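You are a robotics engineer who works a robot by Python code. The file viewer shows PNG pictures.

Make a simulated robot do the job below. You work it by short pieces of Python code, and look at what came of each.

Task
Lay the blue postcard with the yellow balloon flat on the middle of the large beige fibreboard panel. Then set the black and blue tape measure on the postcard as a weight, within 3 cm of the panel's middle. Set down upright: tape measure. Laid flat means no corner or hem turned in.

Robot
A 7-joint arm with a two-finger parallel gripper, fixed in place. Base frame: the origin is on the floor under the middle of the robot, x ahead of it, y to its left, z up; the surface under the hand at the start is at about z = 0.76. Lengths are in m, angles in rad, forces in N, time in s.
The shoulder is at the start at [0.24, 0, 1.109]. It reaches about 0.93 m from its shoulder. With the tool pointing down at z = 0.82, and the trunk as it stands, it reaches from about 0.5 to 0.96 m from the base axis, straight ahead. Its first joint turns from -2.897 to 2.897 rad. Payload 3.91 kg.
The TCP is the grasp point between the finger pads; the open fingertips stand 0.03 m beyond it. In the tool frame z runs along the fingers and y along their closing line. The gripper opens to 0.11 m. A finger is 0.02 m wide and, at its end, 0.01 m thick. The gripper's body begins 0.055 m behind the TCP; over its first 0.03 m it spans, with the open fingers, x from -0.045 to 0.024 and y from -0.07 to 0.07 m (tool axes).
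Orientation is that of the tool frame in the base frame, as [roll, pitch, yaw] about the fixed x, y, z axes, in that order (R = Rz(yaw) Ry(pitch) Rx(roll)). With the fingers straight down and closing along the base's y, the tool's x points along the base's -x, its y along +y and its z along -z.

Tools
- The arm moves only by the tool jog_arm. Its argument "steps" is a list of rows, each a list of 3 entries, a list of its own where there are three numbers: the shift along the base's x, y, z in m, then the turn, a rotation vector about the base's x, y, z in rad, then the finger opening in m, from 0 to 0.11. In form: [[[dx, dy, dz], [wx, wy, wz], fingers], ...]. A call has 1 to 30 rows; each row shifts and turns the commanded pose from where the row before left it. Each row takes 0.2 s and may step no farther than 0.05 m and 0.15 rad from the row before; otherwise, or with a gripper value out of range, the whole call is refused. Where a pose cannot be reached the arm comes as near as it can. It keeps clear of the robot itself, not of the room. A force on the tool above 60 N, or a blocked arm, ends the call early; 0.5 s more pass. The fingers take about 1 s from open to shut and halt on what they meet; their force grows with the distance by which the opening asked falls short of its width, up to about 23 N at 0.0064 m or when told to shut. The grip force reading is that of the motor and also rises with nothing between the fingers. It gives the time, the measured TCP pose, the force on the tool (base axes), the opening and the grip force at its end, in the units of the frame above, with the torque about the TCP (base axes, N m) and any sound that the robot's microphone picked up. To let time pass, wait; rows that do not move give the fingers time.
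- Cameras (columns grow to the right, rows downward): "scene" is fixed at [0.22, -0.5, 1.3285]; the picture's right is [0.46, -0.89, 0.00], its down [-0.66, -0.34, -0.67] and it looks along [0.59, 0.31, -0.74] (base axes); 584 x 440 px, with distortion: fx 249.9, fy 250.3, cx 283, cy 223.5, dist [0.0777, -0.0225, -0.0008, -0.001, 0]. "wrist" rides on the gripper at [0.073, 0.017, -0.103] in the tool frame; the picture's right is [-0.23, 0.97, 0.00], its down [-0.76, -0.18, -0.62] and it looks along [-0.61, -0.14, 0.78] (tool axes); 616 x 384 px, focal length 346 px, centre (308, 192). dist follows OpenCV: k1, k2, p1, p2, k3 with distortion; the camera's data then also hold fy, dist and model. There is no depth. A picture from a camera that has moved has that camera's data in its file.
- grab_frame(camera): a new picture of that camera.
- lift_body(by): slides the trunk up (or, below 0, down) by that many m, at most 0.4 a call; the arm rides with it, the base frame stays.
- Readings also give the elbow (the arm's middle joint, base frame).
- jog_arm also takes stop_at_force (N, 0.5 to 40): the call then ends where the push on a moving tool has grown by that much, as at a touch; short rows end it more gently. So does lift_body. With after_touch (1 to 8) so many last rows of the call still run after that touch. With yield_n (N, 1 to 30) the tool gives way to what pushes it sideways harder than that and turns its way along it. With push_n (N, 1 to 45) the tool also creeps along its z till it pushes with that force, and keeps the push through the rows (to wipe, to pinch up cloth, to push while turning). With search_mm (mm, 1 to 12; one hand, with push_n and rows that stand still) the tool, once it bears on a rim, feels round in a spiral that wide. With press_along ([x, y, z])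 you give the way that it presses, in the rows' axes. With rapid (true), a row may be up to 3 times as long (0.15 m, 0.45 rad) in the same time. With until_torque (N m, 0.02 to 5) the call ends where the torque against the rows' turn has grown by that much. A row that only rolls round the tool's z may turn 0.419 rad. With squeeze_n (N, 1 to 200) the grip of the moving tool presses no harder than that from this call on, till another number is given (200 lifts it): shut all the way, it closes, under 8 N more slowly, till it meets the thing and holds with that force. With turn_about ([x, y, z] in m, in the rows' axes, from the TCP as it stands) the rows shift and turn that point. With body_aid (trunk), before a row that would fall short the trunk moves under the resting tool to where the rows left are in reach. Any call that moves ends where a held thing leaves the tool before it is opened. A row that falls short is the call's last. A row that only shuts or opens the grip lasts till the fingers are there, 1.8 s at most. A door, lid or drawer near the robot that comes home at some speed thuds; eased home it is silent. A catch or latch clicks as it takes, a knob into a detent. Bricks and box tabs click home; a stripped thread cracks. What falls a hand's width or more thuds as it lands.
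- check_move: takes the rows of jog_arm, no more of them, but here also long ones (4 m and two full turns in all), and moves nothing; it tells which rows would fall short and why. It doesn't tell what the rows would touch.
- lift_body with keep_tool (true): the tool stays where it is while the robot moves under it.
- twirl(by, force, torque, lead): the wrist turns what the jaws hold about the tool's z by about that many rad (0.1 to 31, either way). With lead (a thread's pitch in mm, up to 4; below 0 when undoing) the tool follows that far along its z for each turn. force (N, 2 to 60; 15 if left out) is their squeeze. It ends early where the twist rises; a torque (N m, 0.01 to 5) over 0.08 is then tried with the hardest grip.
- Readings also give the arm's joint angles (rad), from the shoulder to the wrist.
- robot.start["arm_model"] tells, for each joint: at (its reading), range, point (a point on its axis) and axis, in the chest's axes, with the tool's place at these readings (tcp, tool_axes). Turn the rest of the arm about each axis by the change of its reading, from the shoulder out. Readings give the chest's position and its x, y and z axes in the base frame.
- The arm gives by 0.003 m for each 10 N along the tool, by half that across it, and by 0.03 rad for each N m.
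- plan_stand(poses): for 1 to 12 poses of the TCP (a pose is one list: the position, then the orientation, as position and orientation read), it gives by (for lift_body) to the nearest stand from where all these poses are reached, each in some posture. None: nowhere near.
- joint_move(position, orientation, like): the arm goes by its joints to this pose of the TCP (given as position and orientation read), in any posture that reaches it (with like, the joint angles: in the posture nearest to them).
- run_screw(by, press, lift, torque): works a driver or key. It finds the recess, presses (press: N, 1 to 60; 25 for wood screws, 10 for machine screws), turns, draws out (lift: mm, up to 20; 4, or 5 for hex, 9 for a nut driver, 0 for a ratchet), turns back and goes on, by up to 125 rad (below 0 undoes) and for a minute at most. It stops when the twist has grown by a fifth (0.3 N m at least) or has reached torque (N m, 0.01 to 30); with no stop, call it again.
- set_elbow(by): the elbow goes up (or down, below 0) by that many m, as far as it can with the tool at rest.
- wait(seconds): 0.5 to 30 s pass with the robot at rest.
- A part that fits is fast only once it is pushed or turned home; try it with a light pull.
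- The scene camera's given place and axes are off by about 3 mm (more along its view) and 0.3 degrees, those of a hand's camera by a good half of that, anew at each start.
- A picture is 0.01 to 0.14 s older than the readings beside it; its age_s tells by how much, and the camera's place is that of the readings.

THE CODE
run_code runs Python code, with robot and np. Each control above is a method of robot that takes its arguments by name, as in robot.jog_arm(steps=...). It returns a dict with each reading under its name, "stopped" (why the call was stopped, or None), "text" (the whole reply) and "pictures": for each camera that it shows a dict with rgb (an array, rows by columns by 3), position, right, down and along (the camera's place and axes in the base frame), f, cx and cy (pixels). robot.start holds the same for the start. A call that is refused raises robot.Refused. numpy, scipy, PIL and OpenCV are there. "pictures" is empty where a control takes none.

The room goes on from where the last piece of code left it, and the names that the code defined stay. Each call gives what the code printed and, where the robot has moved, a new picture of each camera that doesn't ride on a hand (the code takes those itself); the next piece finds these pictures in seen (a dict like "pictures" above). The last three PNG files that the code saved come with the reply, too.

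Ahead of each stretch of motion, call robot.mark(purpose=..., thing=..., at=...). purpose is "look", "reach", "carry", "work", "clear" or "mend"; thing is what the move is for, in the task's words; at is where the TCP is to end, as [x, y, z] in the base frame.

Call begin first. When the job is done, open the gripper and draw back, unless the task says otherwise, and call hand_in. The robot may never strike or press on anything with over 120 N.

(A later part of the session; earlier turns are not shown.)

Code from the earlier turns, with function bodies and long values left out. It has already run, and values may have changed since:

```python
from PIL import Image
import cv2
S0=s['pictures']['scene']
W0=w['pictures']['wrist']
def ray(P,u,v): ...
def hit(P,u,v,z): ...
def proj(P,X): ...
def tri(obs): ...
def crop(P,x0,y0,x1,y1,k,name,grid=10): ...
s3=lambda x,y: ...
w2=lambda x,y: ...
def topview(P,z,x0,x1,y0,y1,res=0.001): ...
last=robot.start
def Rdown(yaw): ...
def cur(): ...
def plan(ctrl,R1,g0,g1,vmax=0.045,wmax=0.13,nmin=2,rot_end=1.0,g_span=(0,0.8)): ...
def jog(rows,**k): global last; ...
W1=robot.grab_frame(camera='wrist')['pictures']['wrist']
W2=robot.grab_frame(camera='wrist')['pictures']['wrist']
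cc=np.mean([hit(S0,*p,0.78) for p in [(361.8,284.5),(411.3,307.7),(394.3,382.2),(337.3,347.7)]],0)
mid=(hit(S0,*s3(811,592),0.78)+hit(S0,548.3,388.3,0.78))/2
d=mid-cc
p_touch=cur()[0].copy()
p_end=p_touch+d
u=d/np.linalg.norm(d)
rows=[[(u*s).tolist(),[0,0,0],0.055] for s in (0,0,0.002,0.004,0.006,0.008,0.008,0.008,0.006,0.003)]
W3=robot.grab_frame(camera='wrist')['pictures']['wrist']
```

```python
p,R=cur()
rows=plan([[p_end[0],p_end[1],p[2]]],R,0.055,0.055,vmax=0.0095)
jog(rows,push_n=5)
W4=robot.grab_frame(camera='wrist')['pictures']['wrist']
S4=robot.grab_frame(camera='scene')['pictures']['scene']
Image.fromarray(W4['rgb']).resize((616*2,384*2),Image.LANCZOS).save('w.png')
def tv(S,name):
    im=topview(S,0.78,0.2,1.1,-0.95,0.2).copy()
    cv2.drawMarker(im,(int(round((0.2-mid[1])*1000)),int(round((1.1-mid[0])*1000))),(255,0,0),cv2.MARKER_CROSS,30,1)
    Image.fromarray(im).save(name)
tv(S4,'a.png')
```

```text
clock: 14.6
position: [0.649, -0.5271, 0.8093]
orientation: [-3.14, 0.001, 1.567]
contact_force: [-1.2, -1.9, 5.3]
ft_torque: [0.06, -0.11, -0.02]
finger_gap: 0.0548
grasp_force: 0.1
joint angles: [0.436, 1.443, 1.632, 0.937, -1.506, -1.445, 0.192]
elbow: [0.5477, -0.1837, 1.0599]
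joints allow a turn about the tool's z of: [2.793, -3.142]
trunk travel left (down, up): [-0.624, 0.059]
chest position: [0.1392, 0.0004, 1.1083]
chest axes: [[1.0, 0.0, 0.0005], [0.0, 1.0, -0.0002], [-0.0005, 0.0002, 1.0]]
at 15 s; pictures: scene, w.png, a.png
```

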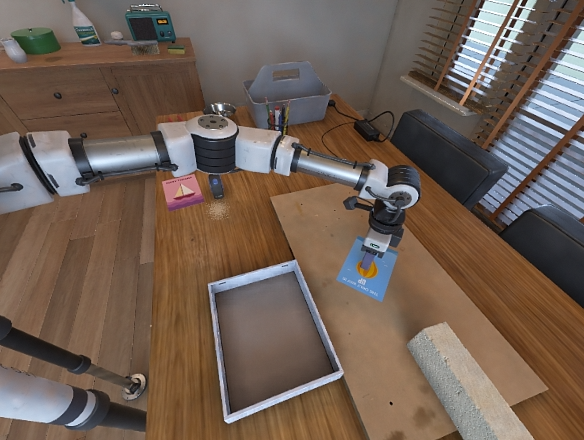

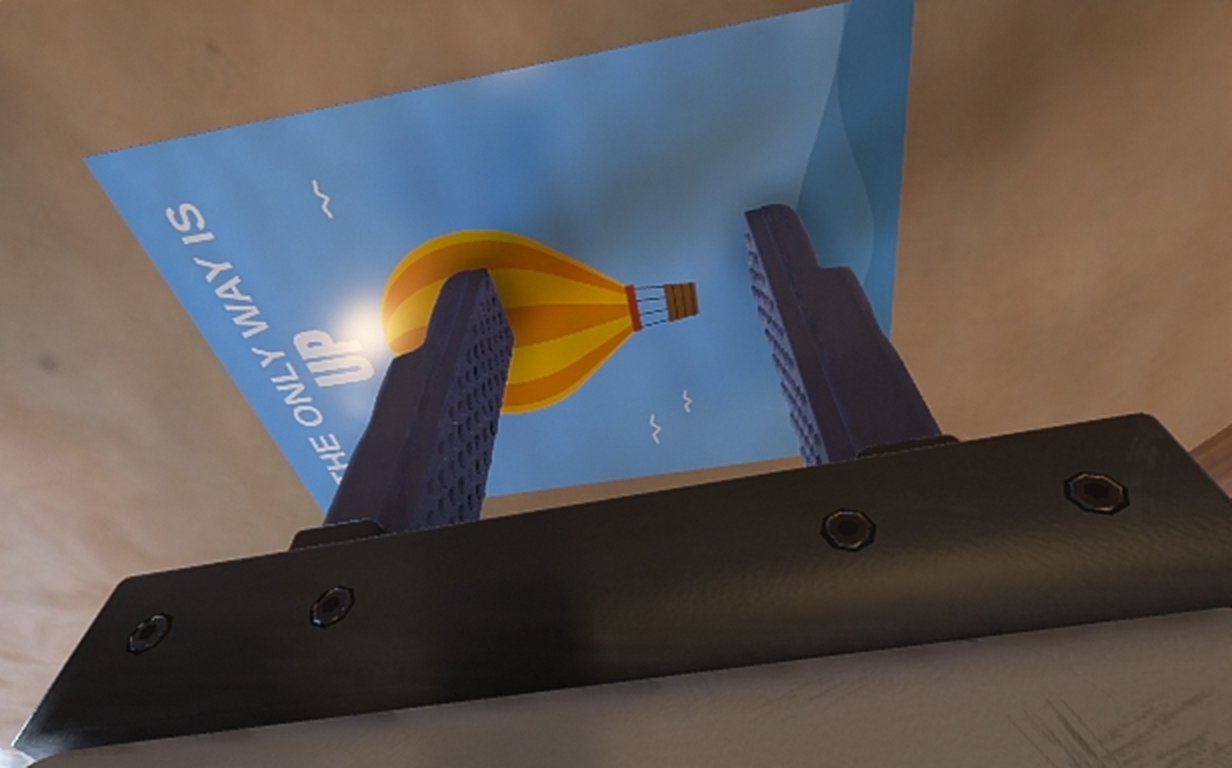

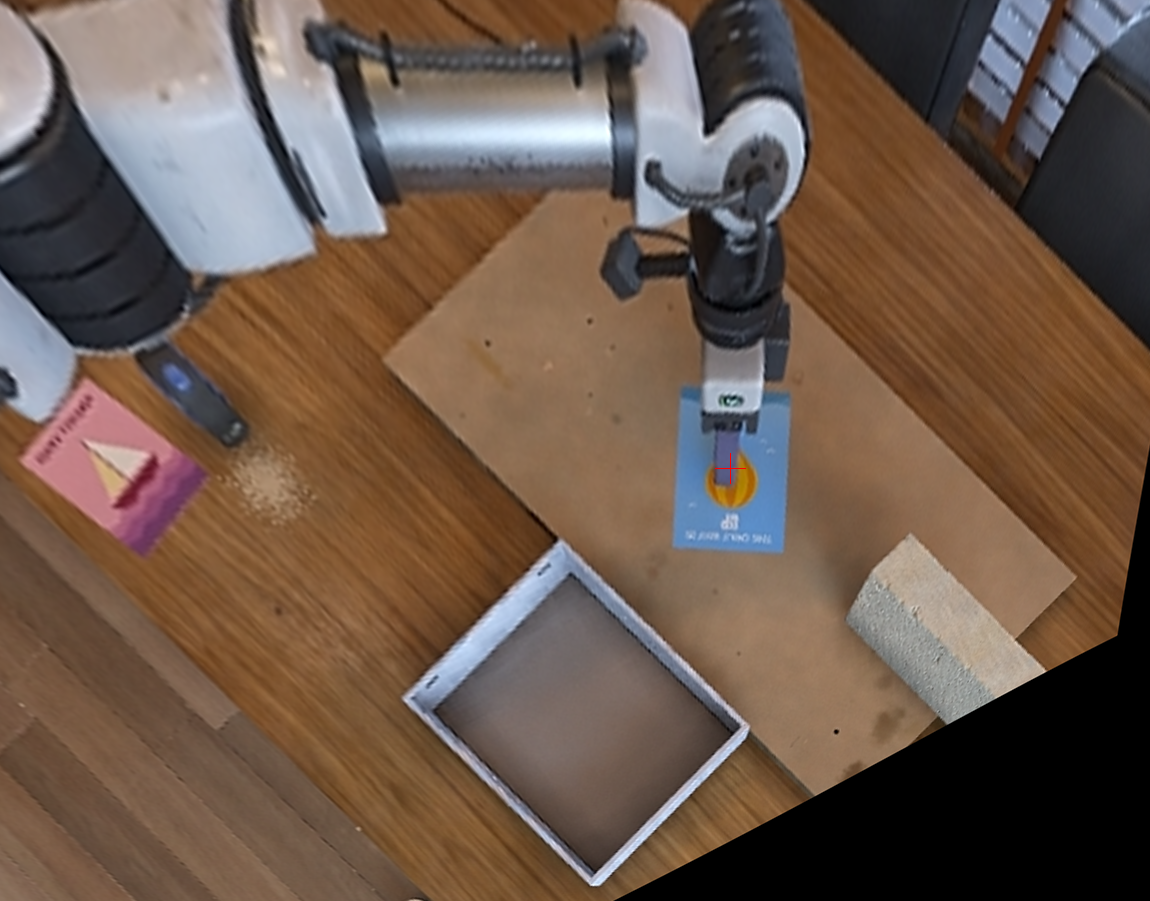

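```python
p,R=cur()
tgt=[0.694,-0.007,0.90]
up=[[[0,0,dz],[0,0,0],0.055] for dz in (0.004,0.012,0.02)]
keep=last; last=dict(position=(p+[0,0,0.036]).tolist(),orientation=keep['orientation'])
rows=plan([[p[0],p[1]+0.02,0.94],[0.69,-0.12,0.95],tgt],Rdown(np.radians(-135)),0.055,0.07)
last=keep
print(len(rows),robot.check_move(steps=up+rows)['text'])
robot.mark(purpose='reach',thing='black and blue tape measure',at=[0.694,-0.007,0.81])
jog(up+rows)
W5=robot.grab_frame(camera='wrist')['pictures']['wrist']
Image.fromarray(W5['rgb']).resize((616*2,384*2),Image.LANCZOS).save('w.png')
```

```text
15 every row is in reach
clock: 18.6
position: [0.6947, -0.0061, 0.8979]
orientation: [3.14, -0.001, 0.796]
contact_force: [0.0, 0.1, 0.1]
ft_torque: [0.02, 0.0, 0.01]
finger_gap: 0.0711
grasp_force: 0.1
joint angles: [-0.976, 1.55, 1.566, 1.977, -1.553, -1.583, 1.344]
elbow: [0.4731, 0.2773, 1.1003]
joints allow a turn about the tool's z of: [1.571, -4.363]
trunk travel left (down, up): [-0.624, 0.059]
chest position: [0.1402, 0.0001, 1.1059]
chest axes: [[1.0, 0.0001, 0.0], [-0.0001, 1.0, 0.0], [0.0, 0.0, 1.0]]
at 19 s; pictures: scene, w.png
```

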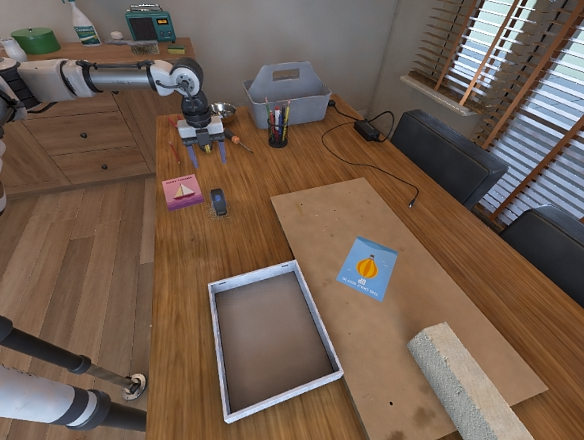

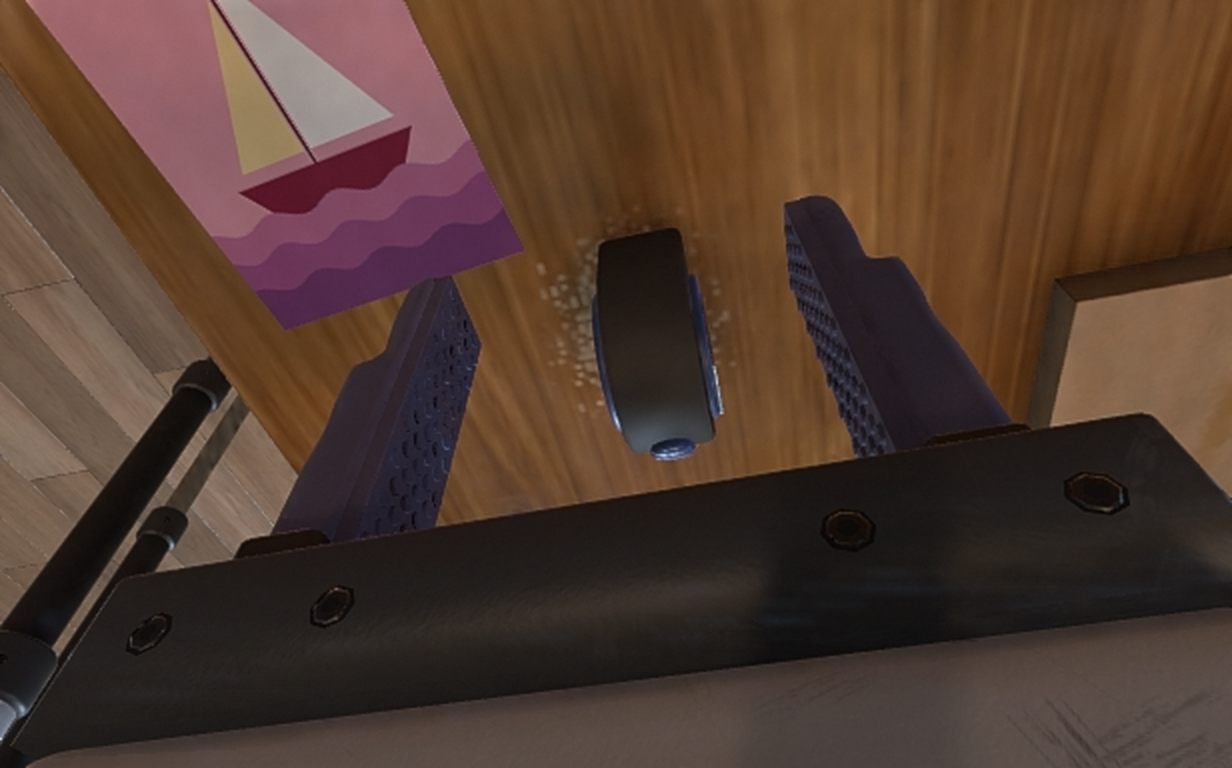

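```python
S5=robot.grab_frame(camera='scene')['pictures']['scene']
W5b=robot.grab_frame(camera='wrist')['pictures']['wrist']
crop(S5,195,175,245,230,16,'b.png')
crop(W5b,270,95,390,245,7,'c.png')
tv(S5,'a.png')
```

```text
at 19 s; pictures: b.png, c.png, a.png
```

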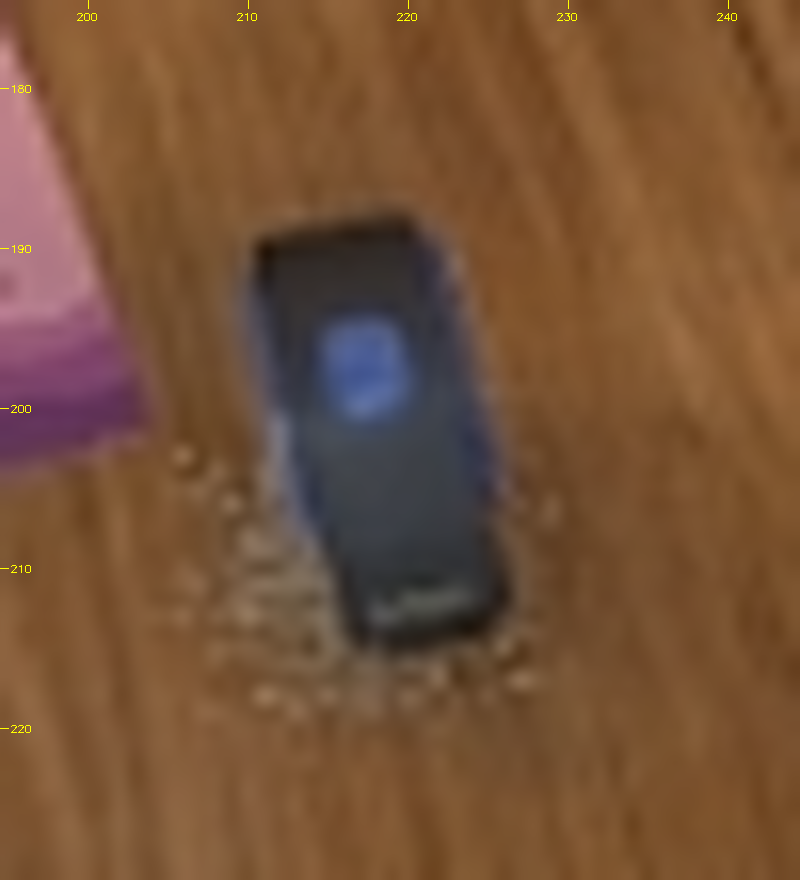

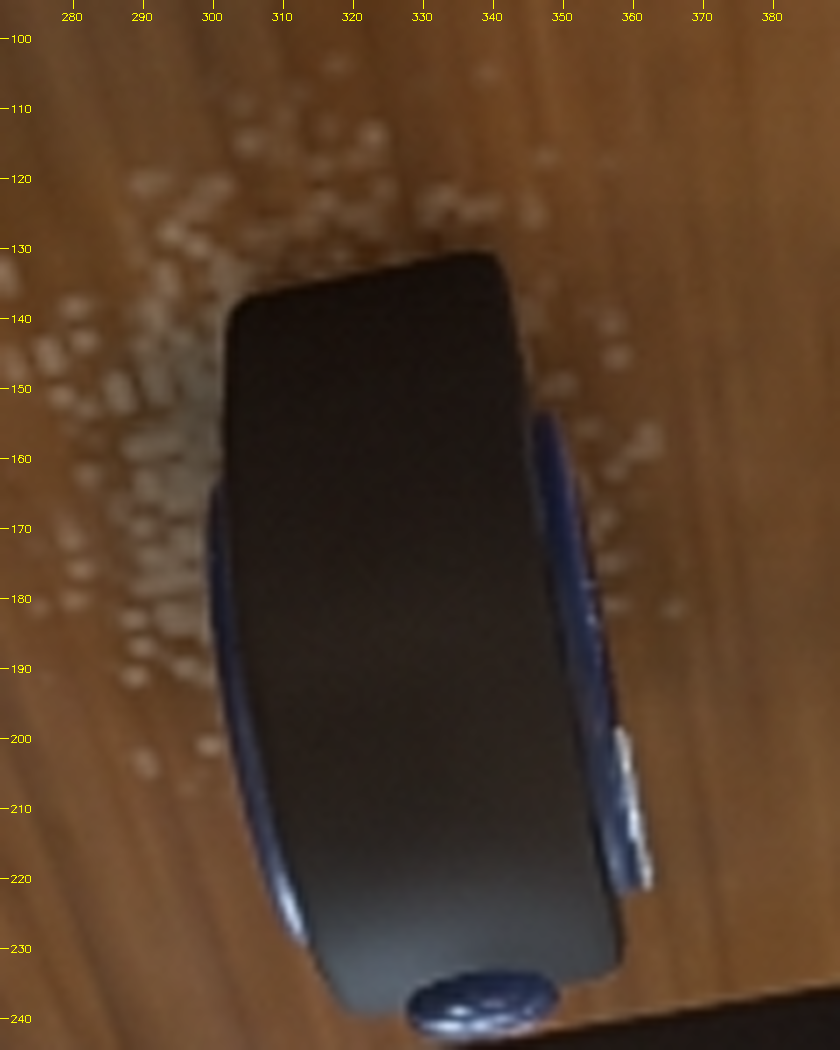

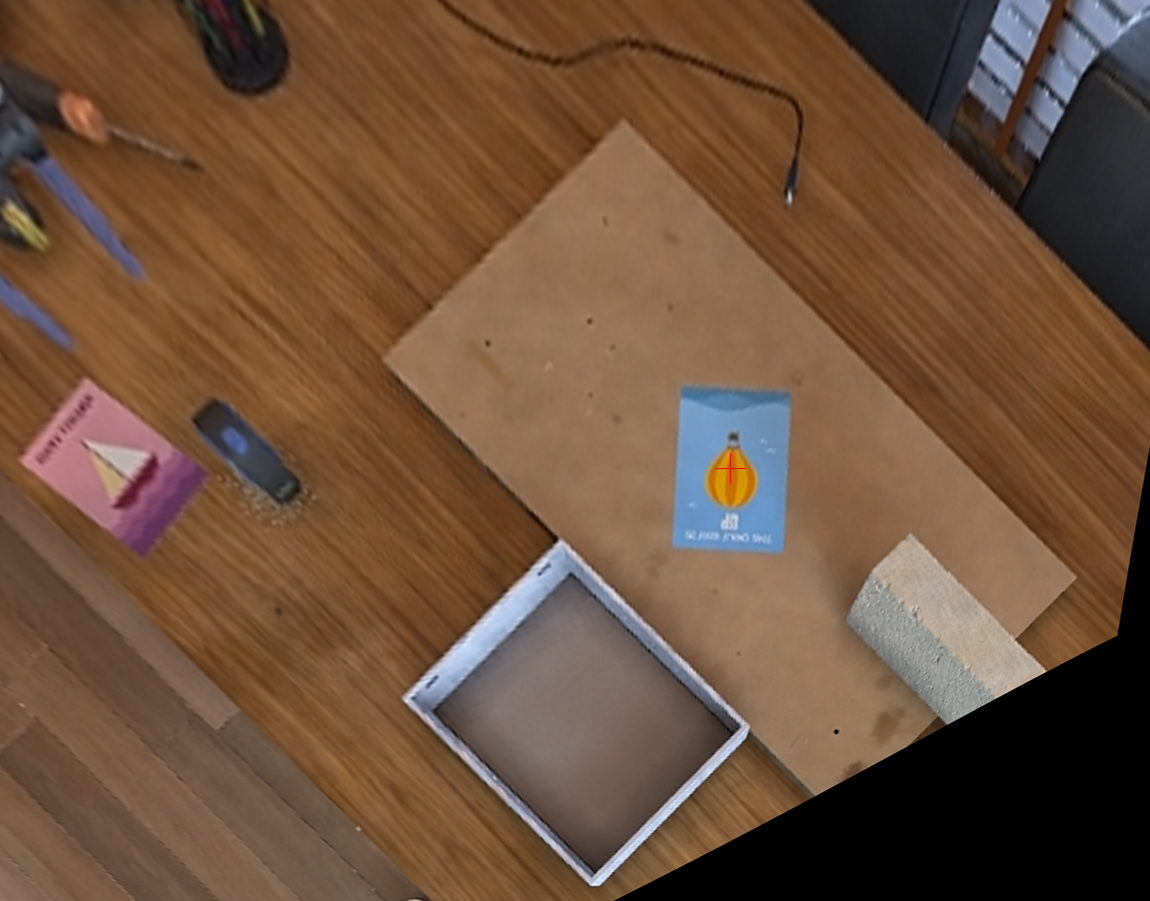

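```python
print('pink corner',tri([(W0,*w2(449,14)),(W5,*w2(524,250))]))
print('panel corner',tri([(W0,*w2(212,290)),(W5,*w2(1076,302))]))
for z in (0.764,0.768):
    print(z,'panel foot',hit(W5,*w2(1055,279),z))
    a=hit(W5b,302,137.5,z);b=hit(W5b,341,129.5,z);print('rear bottom',a,b,(a+b)/2,np.linalg.norm(a-b),np.degrees(np.arctan2(*(b-a)[1::-1])))
    print('old side',hit(W0,212,39,z),hit(W0,272.5,75,z))
    print('front old/new',hit(S0,219,198.3,z),hit(S5,221.5,214.6,z))
print('button old/new',hit(S0,214.7,181,0.828),hit(S5,217.3,197.2,0.828),tri([(S5,217.3,197.2),(W5b,338.5,239)]))
# side disc, old place: intersect with its vertical plane
n=np.array([0.7071,-0.7071,0]);
for uv in [(240.5,67),(214,54),(266.5,80),(232,76.5)]:
    r=ray(W0,*uv);t=(0.4795-W0['position']@n)/(r@n);print(uv,W0['position']+t*r)
for z in (0.83,0.835): print(hit(W5b,318,240,z),hit(W5b,358.5,233,z))
```

```text
pink corner (array([0.6353, 0.0001, 0.7648]), [np.float64(0.0014617725136239856), np.float64(0.0014617725136239676)])
panel corner (array([ 0.7351, -0.1773,  0.7858]), [np.float64(0.00021093840069049002), np.float64(0.00021093840069046275)])
0.764 panel foot [ 0.7348 -0.1823  0.764 ]
rear bottom [ 0.6416 -0.0332  0.764 ] [ 0.6636 -0.0547  0.764 ] [ 0.6526 -0.0439  0.764 ] 0.03076832927293024 -44.40602171542561
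old side [ 0.6599 -0.0213  0.764 ] [0.7082 0.0271 0.764 ]
front old/new [ 0.6719 -0.0282  0.764 ] [ 0.6148 -0.0805  0.764 ]
0.768 panel foot [ 0.7352 -0.1786  0.768 ]
rear bottom [ 0.6435 -0.032   0.768 ] [ 0.6651 -0.0532  0.768 ] [ 0.6543 -0.0426  0.768 ] 0.030250125832544106 -44.406021715425474
old side [ 0.6592 -0.02    0.768 ] [0.7069 0.0279 0.768 ]
front old/new [ 0.6687 -0.0316  0.768 ] [ 0.612  -0.0834  0.768 ]
button old/new [ 0.6793 -0.0215  0.828 ] [ 0.6222 -0.0744  0.828 ] (array([ 0.6195, -0.0779,  0.8317]), [np.float64(0.00036080065799621767), np.float64(0.0003608006579962272)])
(240.5, 67) [0.6835 0.0054 0.796 ]
(214, 54) [ 0.6653 -0.0128  0.8014]
(266.5, 80) [0.7029 0.0248 0.7909]
(232, 76.5) [0.6812 0.0031 0.826 ]
[ 0.6097 -0.0675  0.83  ] [ 0.6307 -0.0875  0.83  ]
[ 0.614  -0.0646  0.835 ] [ 0.6344 -0.084   0.835 ]
at 19 s; pictures: none, as the robot has not moved
```

```python
g=[0.635,-0.062,0.805]
robot.mark(purpose='reach',thing='black and blue tape measure',at=g)
jog(plan([[0.64,-0.057,0.885],g],Rdown(np.radians(-134.5)),0.07,0.07,vmax=0.022))
W6=robot.grab_frame(camera='wrist')['pictures']['wrist']
Image.fromarray(W6['rgb']).resize((616*2,384*2),Image.LANCZOS).save('w.png')
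```

```text
clock: 21.1
position: [0.6356, -0.0625, 0.8045]
orientation: [3.138, -0.002, 0.788]
contact_force: [-0.5, 1.5, 0.4]
ft_torque: [0.02, 0.04, -0.01]
finger_gap: 0.0711
grasp_force: 0.1
joint angles: [-0.929, 1.419, 1.768, 2.126, -1.333, -1.485, 1.129]
elbow: [0.4825, 0.2635, 1.0471]
joints allow a turn about the tool's z of: [1.92, -4.363]
trunk travel left (down, up): [-0.624, 0.059]
chest position: [0.14, 0.0002, 1.111]
chest axes: [[1.0, 0.0, 0.0], [0.0, 1.0, 0.0], [0.0, 0.0, 1.0]]
at 21 s; pictures: scene, w.png
```

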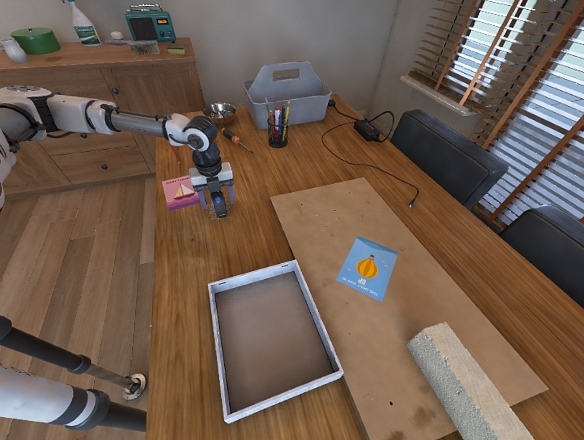

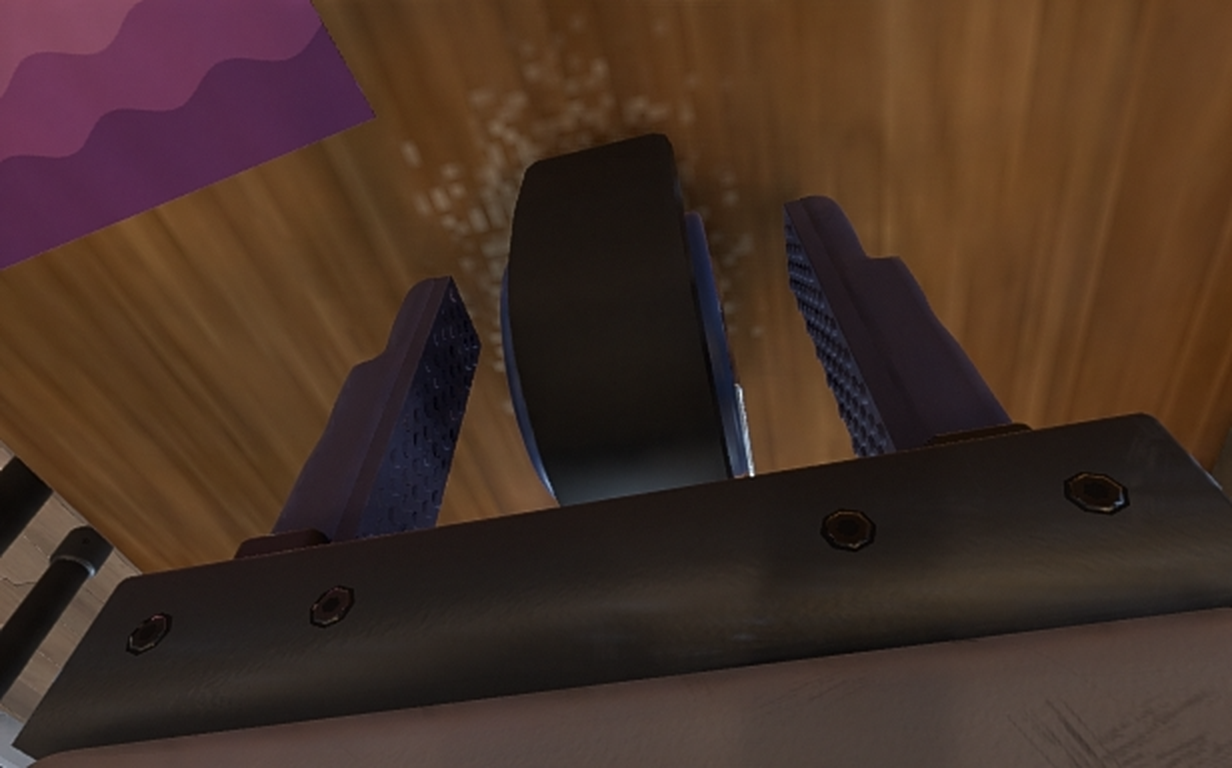

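```python
print(tri([(W5b,321.5,133.2),(W6,*w2(597,146))]))
jog([[[0,0,0],[0,0,0],0.0]])
p_grasp=cur()[0].copy()
W7=robot.grab_frame(camera='wrist')['pictures']['wrist']
Image.fromarray(W7['rgb']).resize((616*2,384*2),Image.LANCZOS).save('w.png')
```

```text
(array([ 0.651 , -0.0456,  0.7593]), [np.float64(0.0002605359146798371), np.float64(0.0002605359146796402)])
clock: 22.3
position: [0.6355, -0.0624, 0.8045]
orientation: [3.138, -0.002, 0.788]
contact_force: [-0.5, -0.3, 0.0]
mean force: [-0.15, 0.24, 0.16]
ft_torque: [-0.06, -0.03, -0.02]
finger_gap: 0.0321
grasp_force: 22.9
joint angles: [-0.929, 1.419, 1.768, 2.126, -1.333, -1.485, 1.129]
elbow: [0.4825, 0.2635, 1.0471]
joints allow a turn about the tool's z of: [1.92, -4.363]
trunk travel left (down, up): [-0.624, 0.059]
chest position: [0.14, 0.0002, 1.111]
chest axes: [[1.0, 0.0, 0.0], [0.0, 1.0, 0.0], [0.0, 0.0, 1.0]]
at 22 s; pictures: scene, w.png
```

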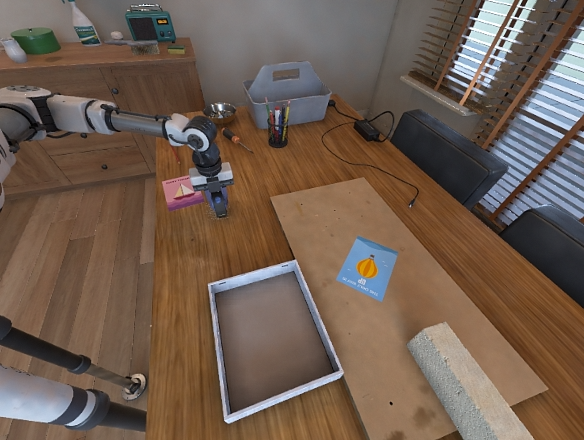

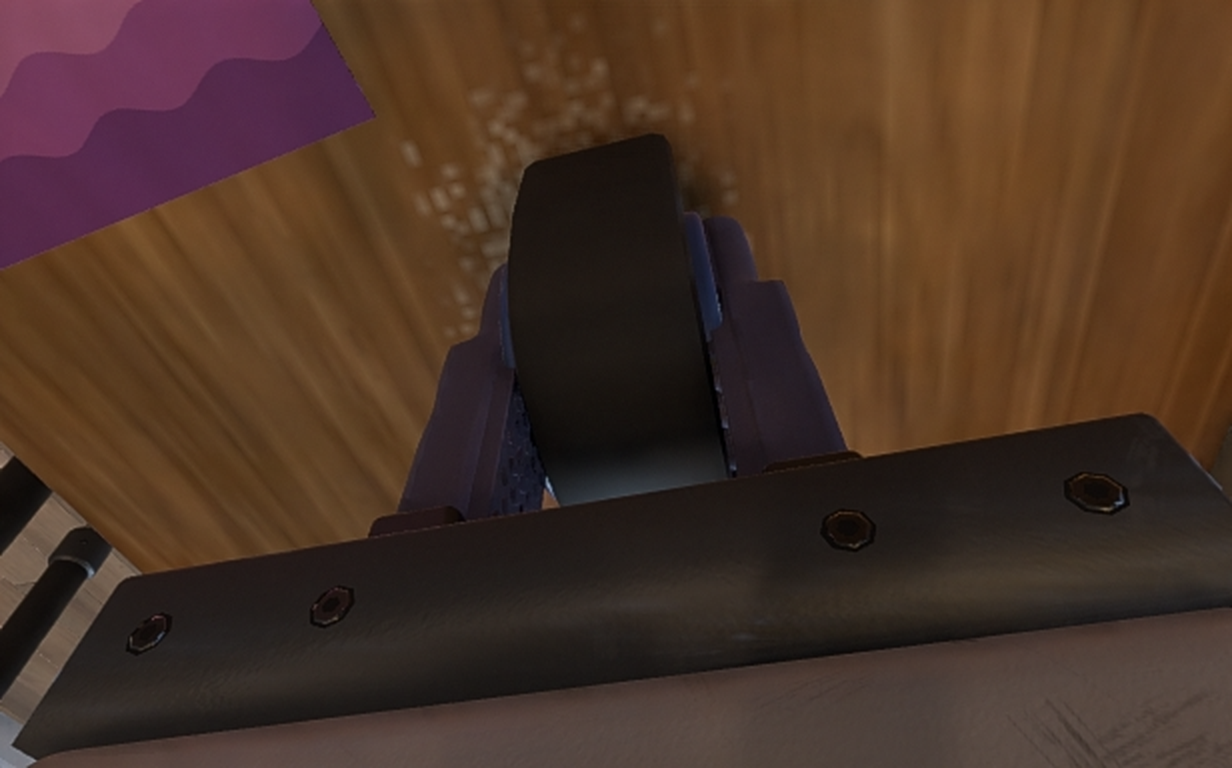

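```python
p,R=cur()
tgt=[0.6315,-0.533,0.836]
up=[[[0,0,dz],[0,0,0],0.0] for dz in (0.005,0.013)]
keep=last; last=dict(position=(p+[0,0,0.018]).tolist(),orientation=keep['orientation'])
rows=plan([[p[0],p[1],0.94],[tgt[0],tgt[1],0.95],tgt],R,0.0,0.0,vmax=0.036)
last=keep
print(len(rows),robot.check_move(steps=up+rows)['text'])
robot.mark(purpose='carry',thing='black and blue tape measure',at=[0.6315,-0.533,0.822])
jog(up+rows)
W8=robot.grab_frame(camera='wrist')['pictures']['wrist']
S8=robot.grab_frame(camera='scene')['pictures']['scene']
Image.fromarray(W8['rgb']).resize((616*2,384*2),Image.LANCZOS).save('w.png')
tv(S8,'a.png')
```

```text
17 every row is in reach
clock: 26.7
position: [0.6324, -0.5334, 0.8361]
orientation: [-3.138, -0.003, 0.788]
contact_force: [-0.1, -0.6, -2.8]
ft_torque: [0.03, -0.03, 0.01]
finger_gap: 0.0321
grasp_force: 22.9
joint angles: [0.436, 1.47, 1.597, 0.997, -1.501, -1.499, 0.915]
elbow: [0.5496, -0.1816, 1.0739]
joints allow a turn about the tool's z of: [2.094, -3.84]
trunk travel left (down, up): [-0.624, 0.059]
chest position: [0.1404, -0.0012, 1.1076]
chest axes: [[1.0, 0.0, -0.0002], [0.0, 1.0, 0.0001], [0.0002, -0.0001, 1.0]]
at 27 s; pictures: scene, w.png, a.png
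```

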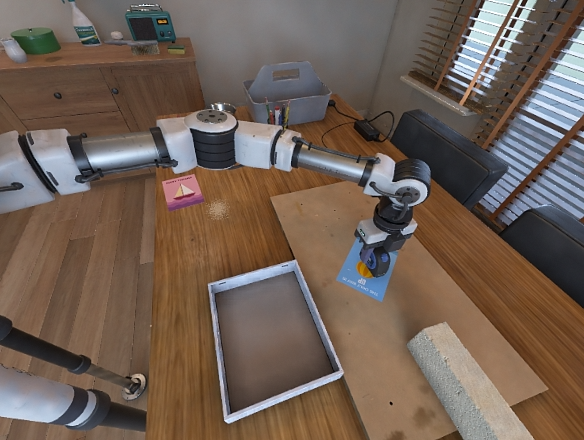

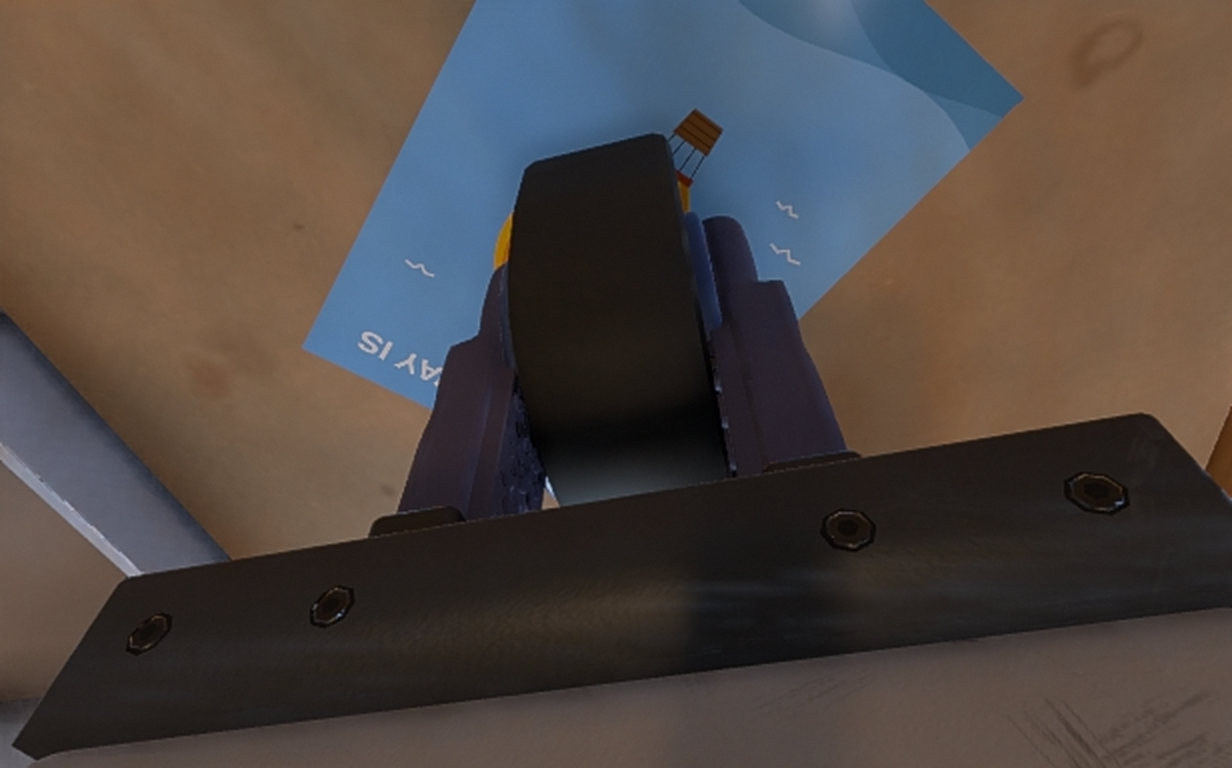

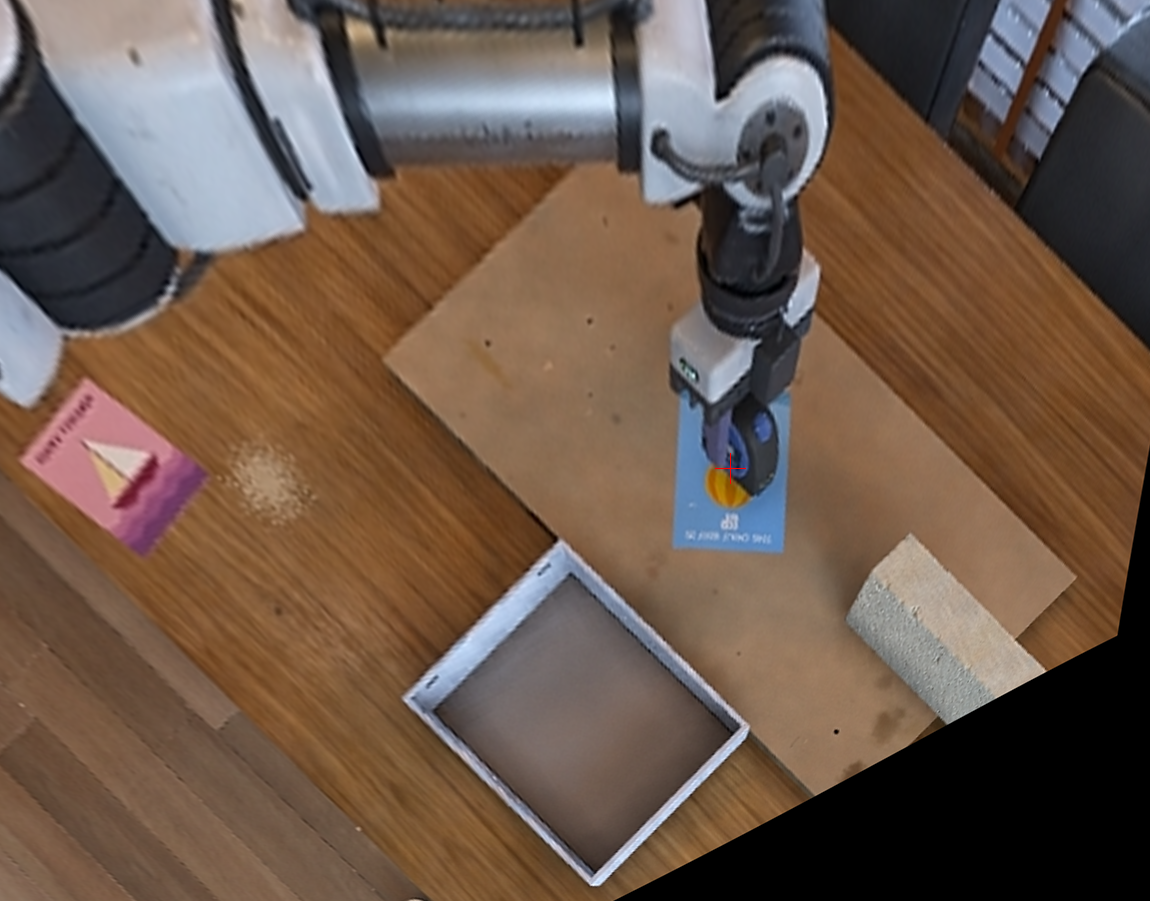

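```python
print('card centre by wrist',(hit(W8,*w2(302,347),0.78)+hit(W8,*w2(1024,98),0.78))/2)
rows=[[[0,0.0005,-0.003],[0,0,0],0.0]]*2+[[[0,0,-0.0013],[0,0,0],0.0]]*14
jog(rows,stop_at_force=3.5)
W9=robot.grab_frame(camera='wrist')['pictures']['wrist']
Image.fromarray(W9['rgb']).resize((616*2,384*2),Image.LANCZOS).save('w.png')
```

```text
card centre by wrist [ 0.6272 -0.5368  0.78  ]
clock: 29.3
position: [0.6322, -0.5317, 0.8237]
orientation: [-3.137, -0.003, 0.788]
contact_force: [0.4, -0.1, -2.0]
ft_torque: [0.02, -0.03, 0.03]
finger_gap: 0.0321
grasp_force: 22.6
joint angles: [0.436, 1.45, 1.599, 0.995, -1.485, -1.487, 0.916]
elbow: [0.5501, -0.1826, 1.0659]
joints allow a turn about the tool's z of: [2.094, -3.84]
trunk travel left (down, up): [-0.623, 0.059]
chest position: [0.1403, -0.0012, 1.1076]
chest axes: [[1.0, 0.0, -0.0002], [0.0, 1.0, 0.0001], [0.0002, -0.0001, 1.0]]
stopped in row 10: the force on the tool changed by as much as was asked; the commanded pose now lies on the row's line, as far along as the tool got
at 29 s; pictures: scene, w.png
```

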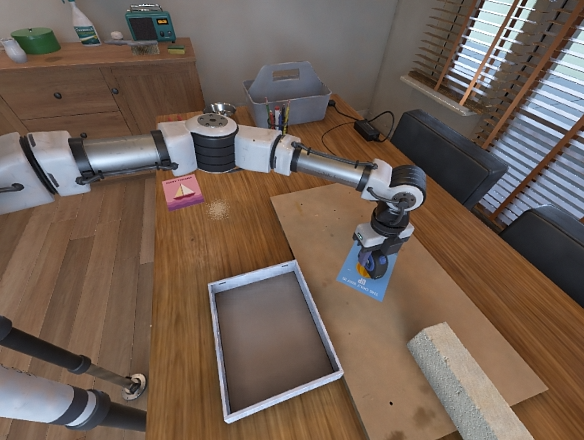

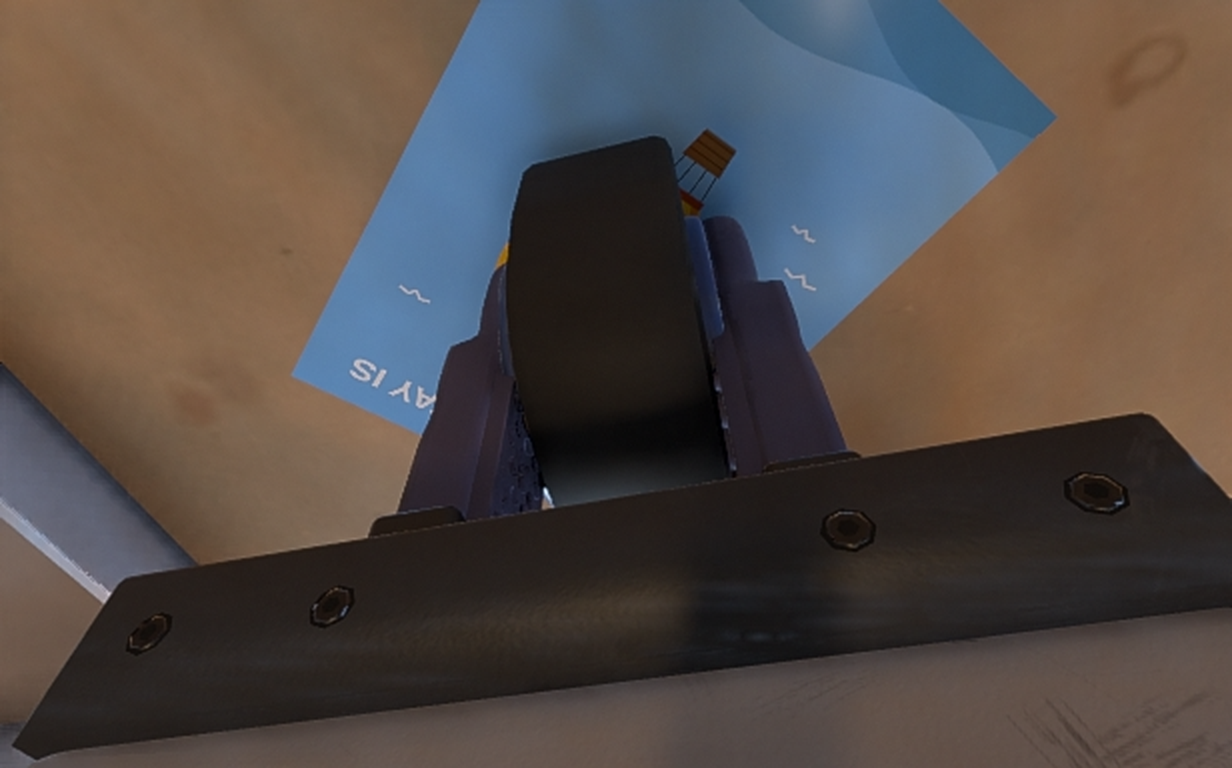

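```python
p,R=cur()
robot.mark(purpose='clear',thing='black and blue tape measure',at=[p[0],p[1],0.98])
jog([[[0,0,-0.0005],[0,0,0],0.04],[[0,0,0],[0,0,0],0.075]])
if last['finger_gap']>0.06:
    jog(plan([[p[0],p[1],0.98]],R,0.075,0.11,vmax=0.03,g_span=(0.3,1)))
W10=robot.grab_frame(camera='wrist')['pictures']['wrist']
S10=robot.grab_frame(camera='scene')['pictures']['scene']
Image.fromarray(W10['rgb']).resize((616*2,384*2),Image.LANCZOS).save('w.png')
tv(S10,'a.png'); crop(S10,320,220,420,315,10,'b.png')
```

```text
clock: 30.4
position: [0.6312, -0.5316, 0.8242]
orientation: [-3.138, -0.003, 0.788]
contact_force: [-0.1, 0.0, 0.6]
ft_torque: [-0.02, -0.02, 0.01]
finger_gap: 0.0748
grasp_force: 0.1
joint angles: [0.435, 1.449, 1.599, 0.998, -1.484, -1.487, 0.915]
elbow: [0.5503, -0.1814, 1.0647]
joints allow a turn about the tool's z of: [2.094, -3.84]
trunk travel left (down, up): [-0.623, 0.059]
chest position: [0.1402, -0.0011, 1.1077]
chest axes: [[1.0, 0.0, 0.0], [0.0, 1.0, 0.0], [0.0, 0.0, 1.0]]
clock: 32.4
position: [0.633, -0.5305, 0.9787]
orientation: [-3.14, -0.004, 0.791]
contact_force: [0.3, 0.3, -0.1]
ft_torque: [-0.02, 0.0, 0.0]
finger_gap: 0.1074
grasp_force: 0.0
joint angles: [0.433, 1.651, 1.47, 1.002, -1.583, -1.702, 0.913]
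elbow: [0.5493, -0.1818, 1.1347]
joints allow a turn about the tool's z of: [2.094, -3.84]
trunk travel left (down, up): [-0.623, 0.059]
chest position: [0.1407, -0.0002, 1.1047]
chest axes: [[1.0, 0.0, 0.0001], [0.0, 1.0, 0.0], [-0.0001, 0.0, 1.0]]
at 32 s; pictures: scene, w.png, a.png, b.png
```

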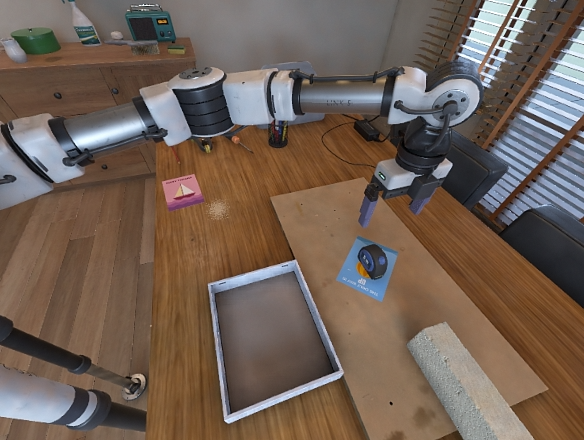

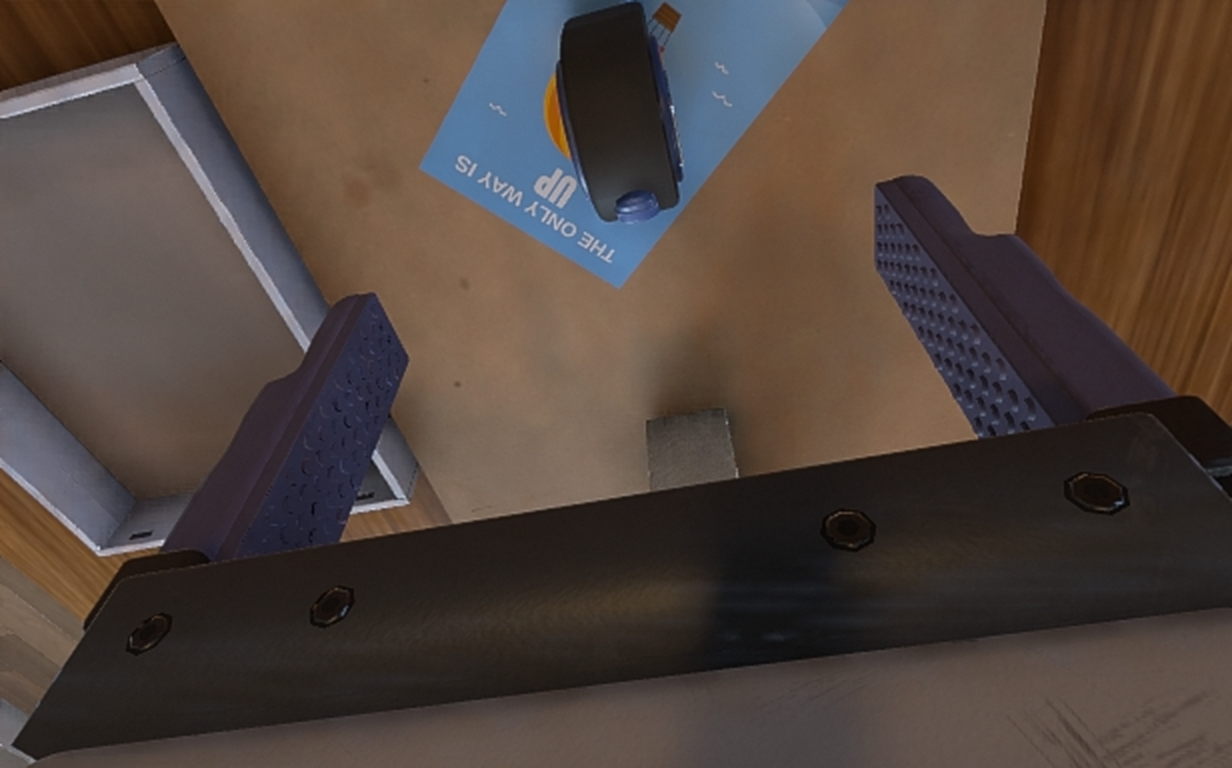

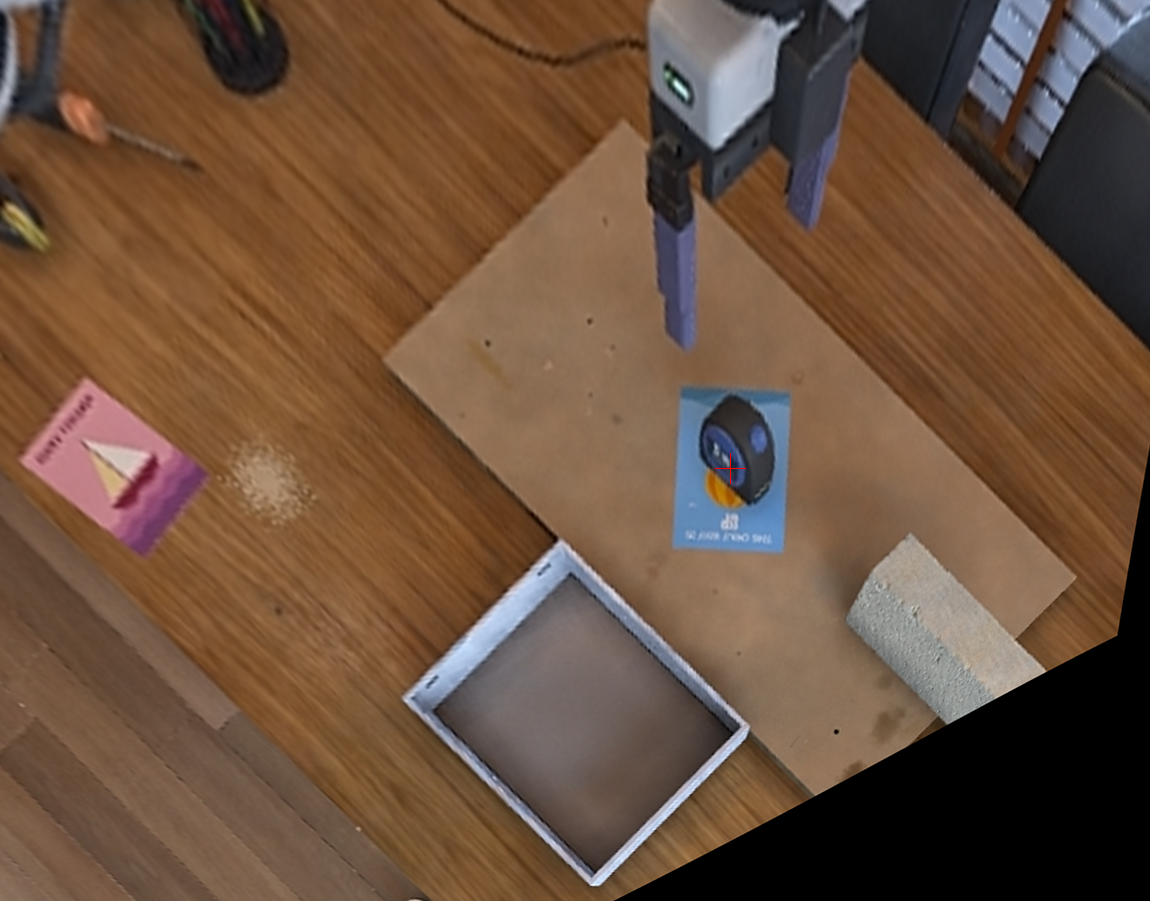

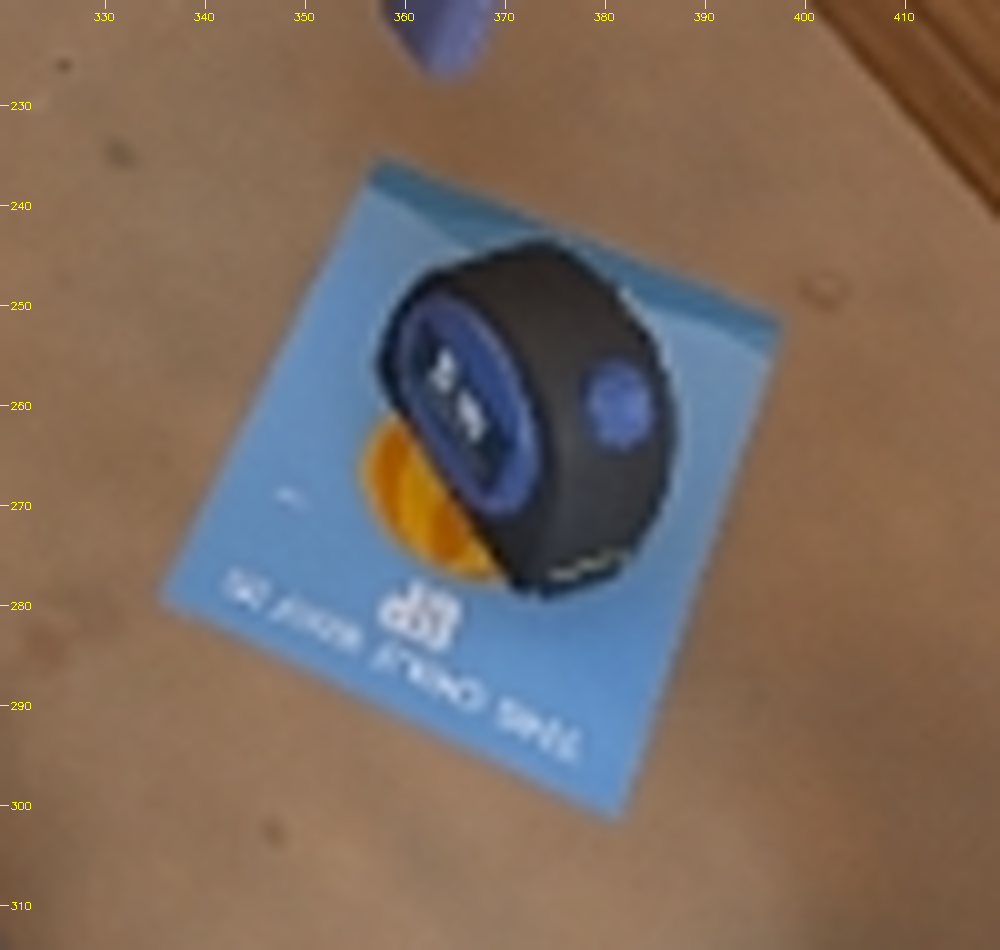

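```python
c=np.mean([hit(S10,*p,0.78) for p in [(357.5,234.5),(398,251.3),(381.5,302),(335.3,279.5)]],0)
t=(hit(S10,358,259,0.78)+hit(S10,371.5,279.5,0.78))/2+0.015*np.array([.707,-.707,0])
print('card',c,np.linalg.norm(c-mid),'tape',t,np.linalg.norm(t-mid))
```

```text
card [ 0.6312 -0.5313  0.78  ] 0.0013859590251648084 tape [ 0.6255 -0.5375  0.78  ] 0.009755304622243234
at 32 s; pictures: none, as the robot has not moved
```

Request:
hand_in()

```text
Handed in.
```

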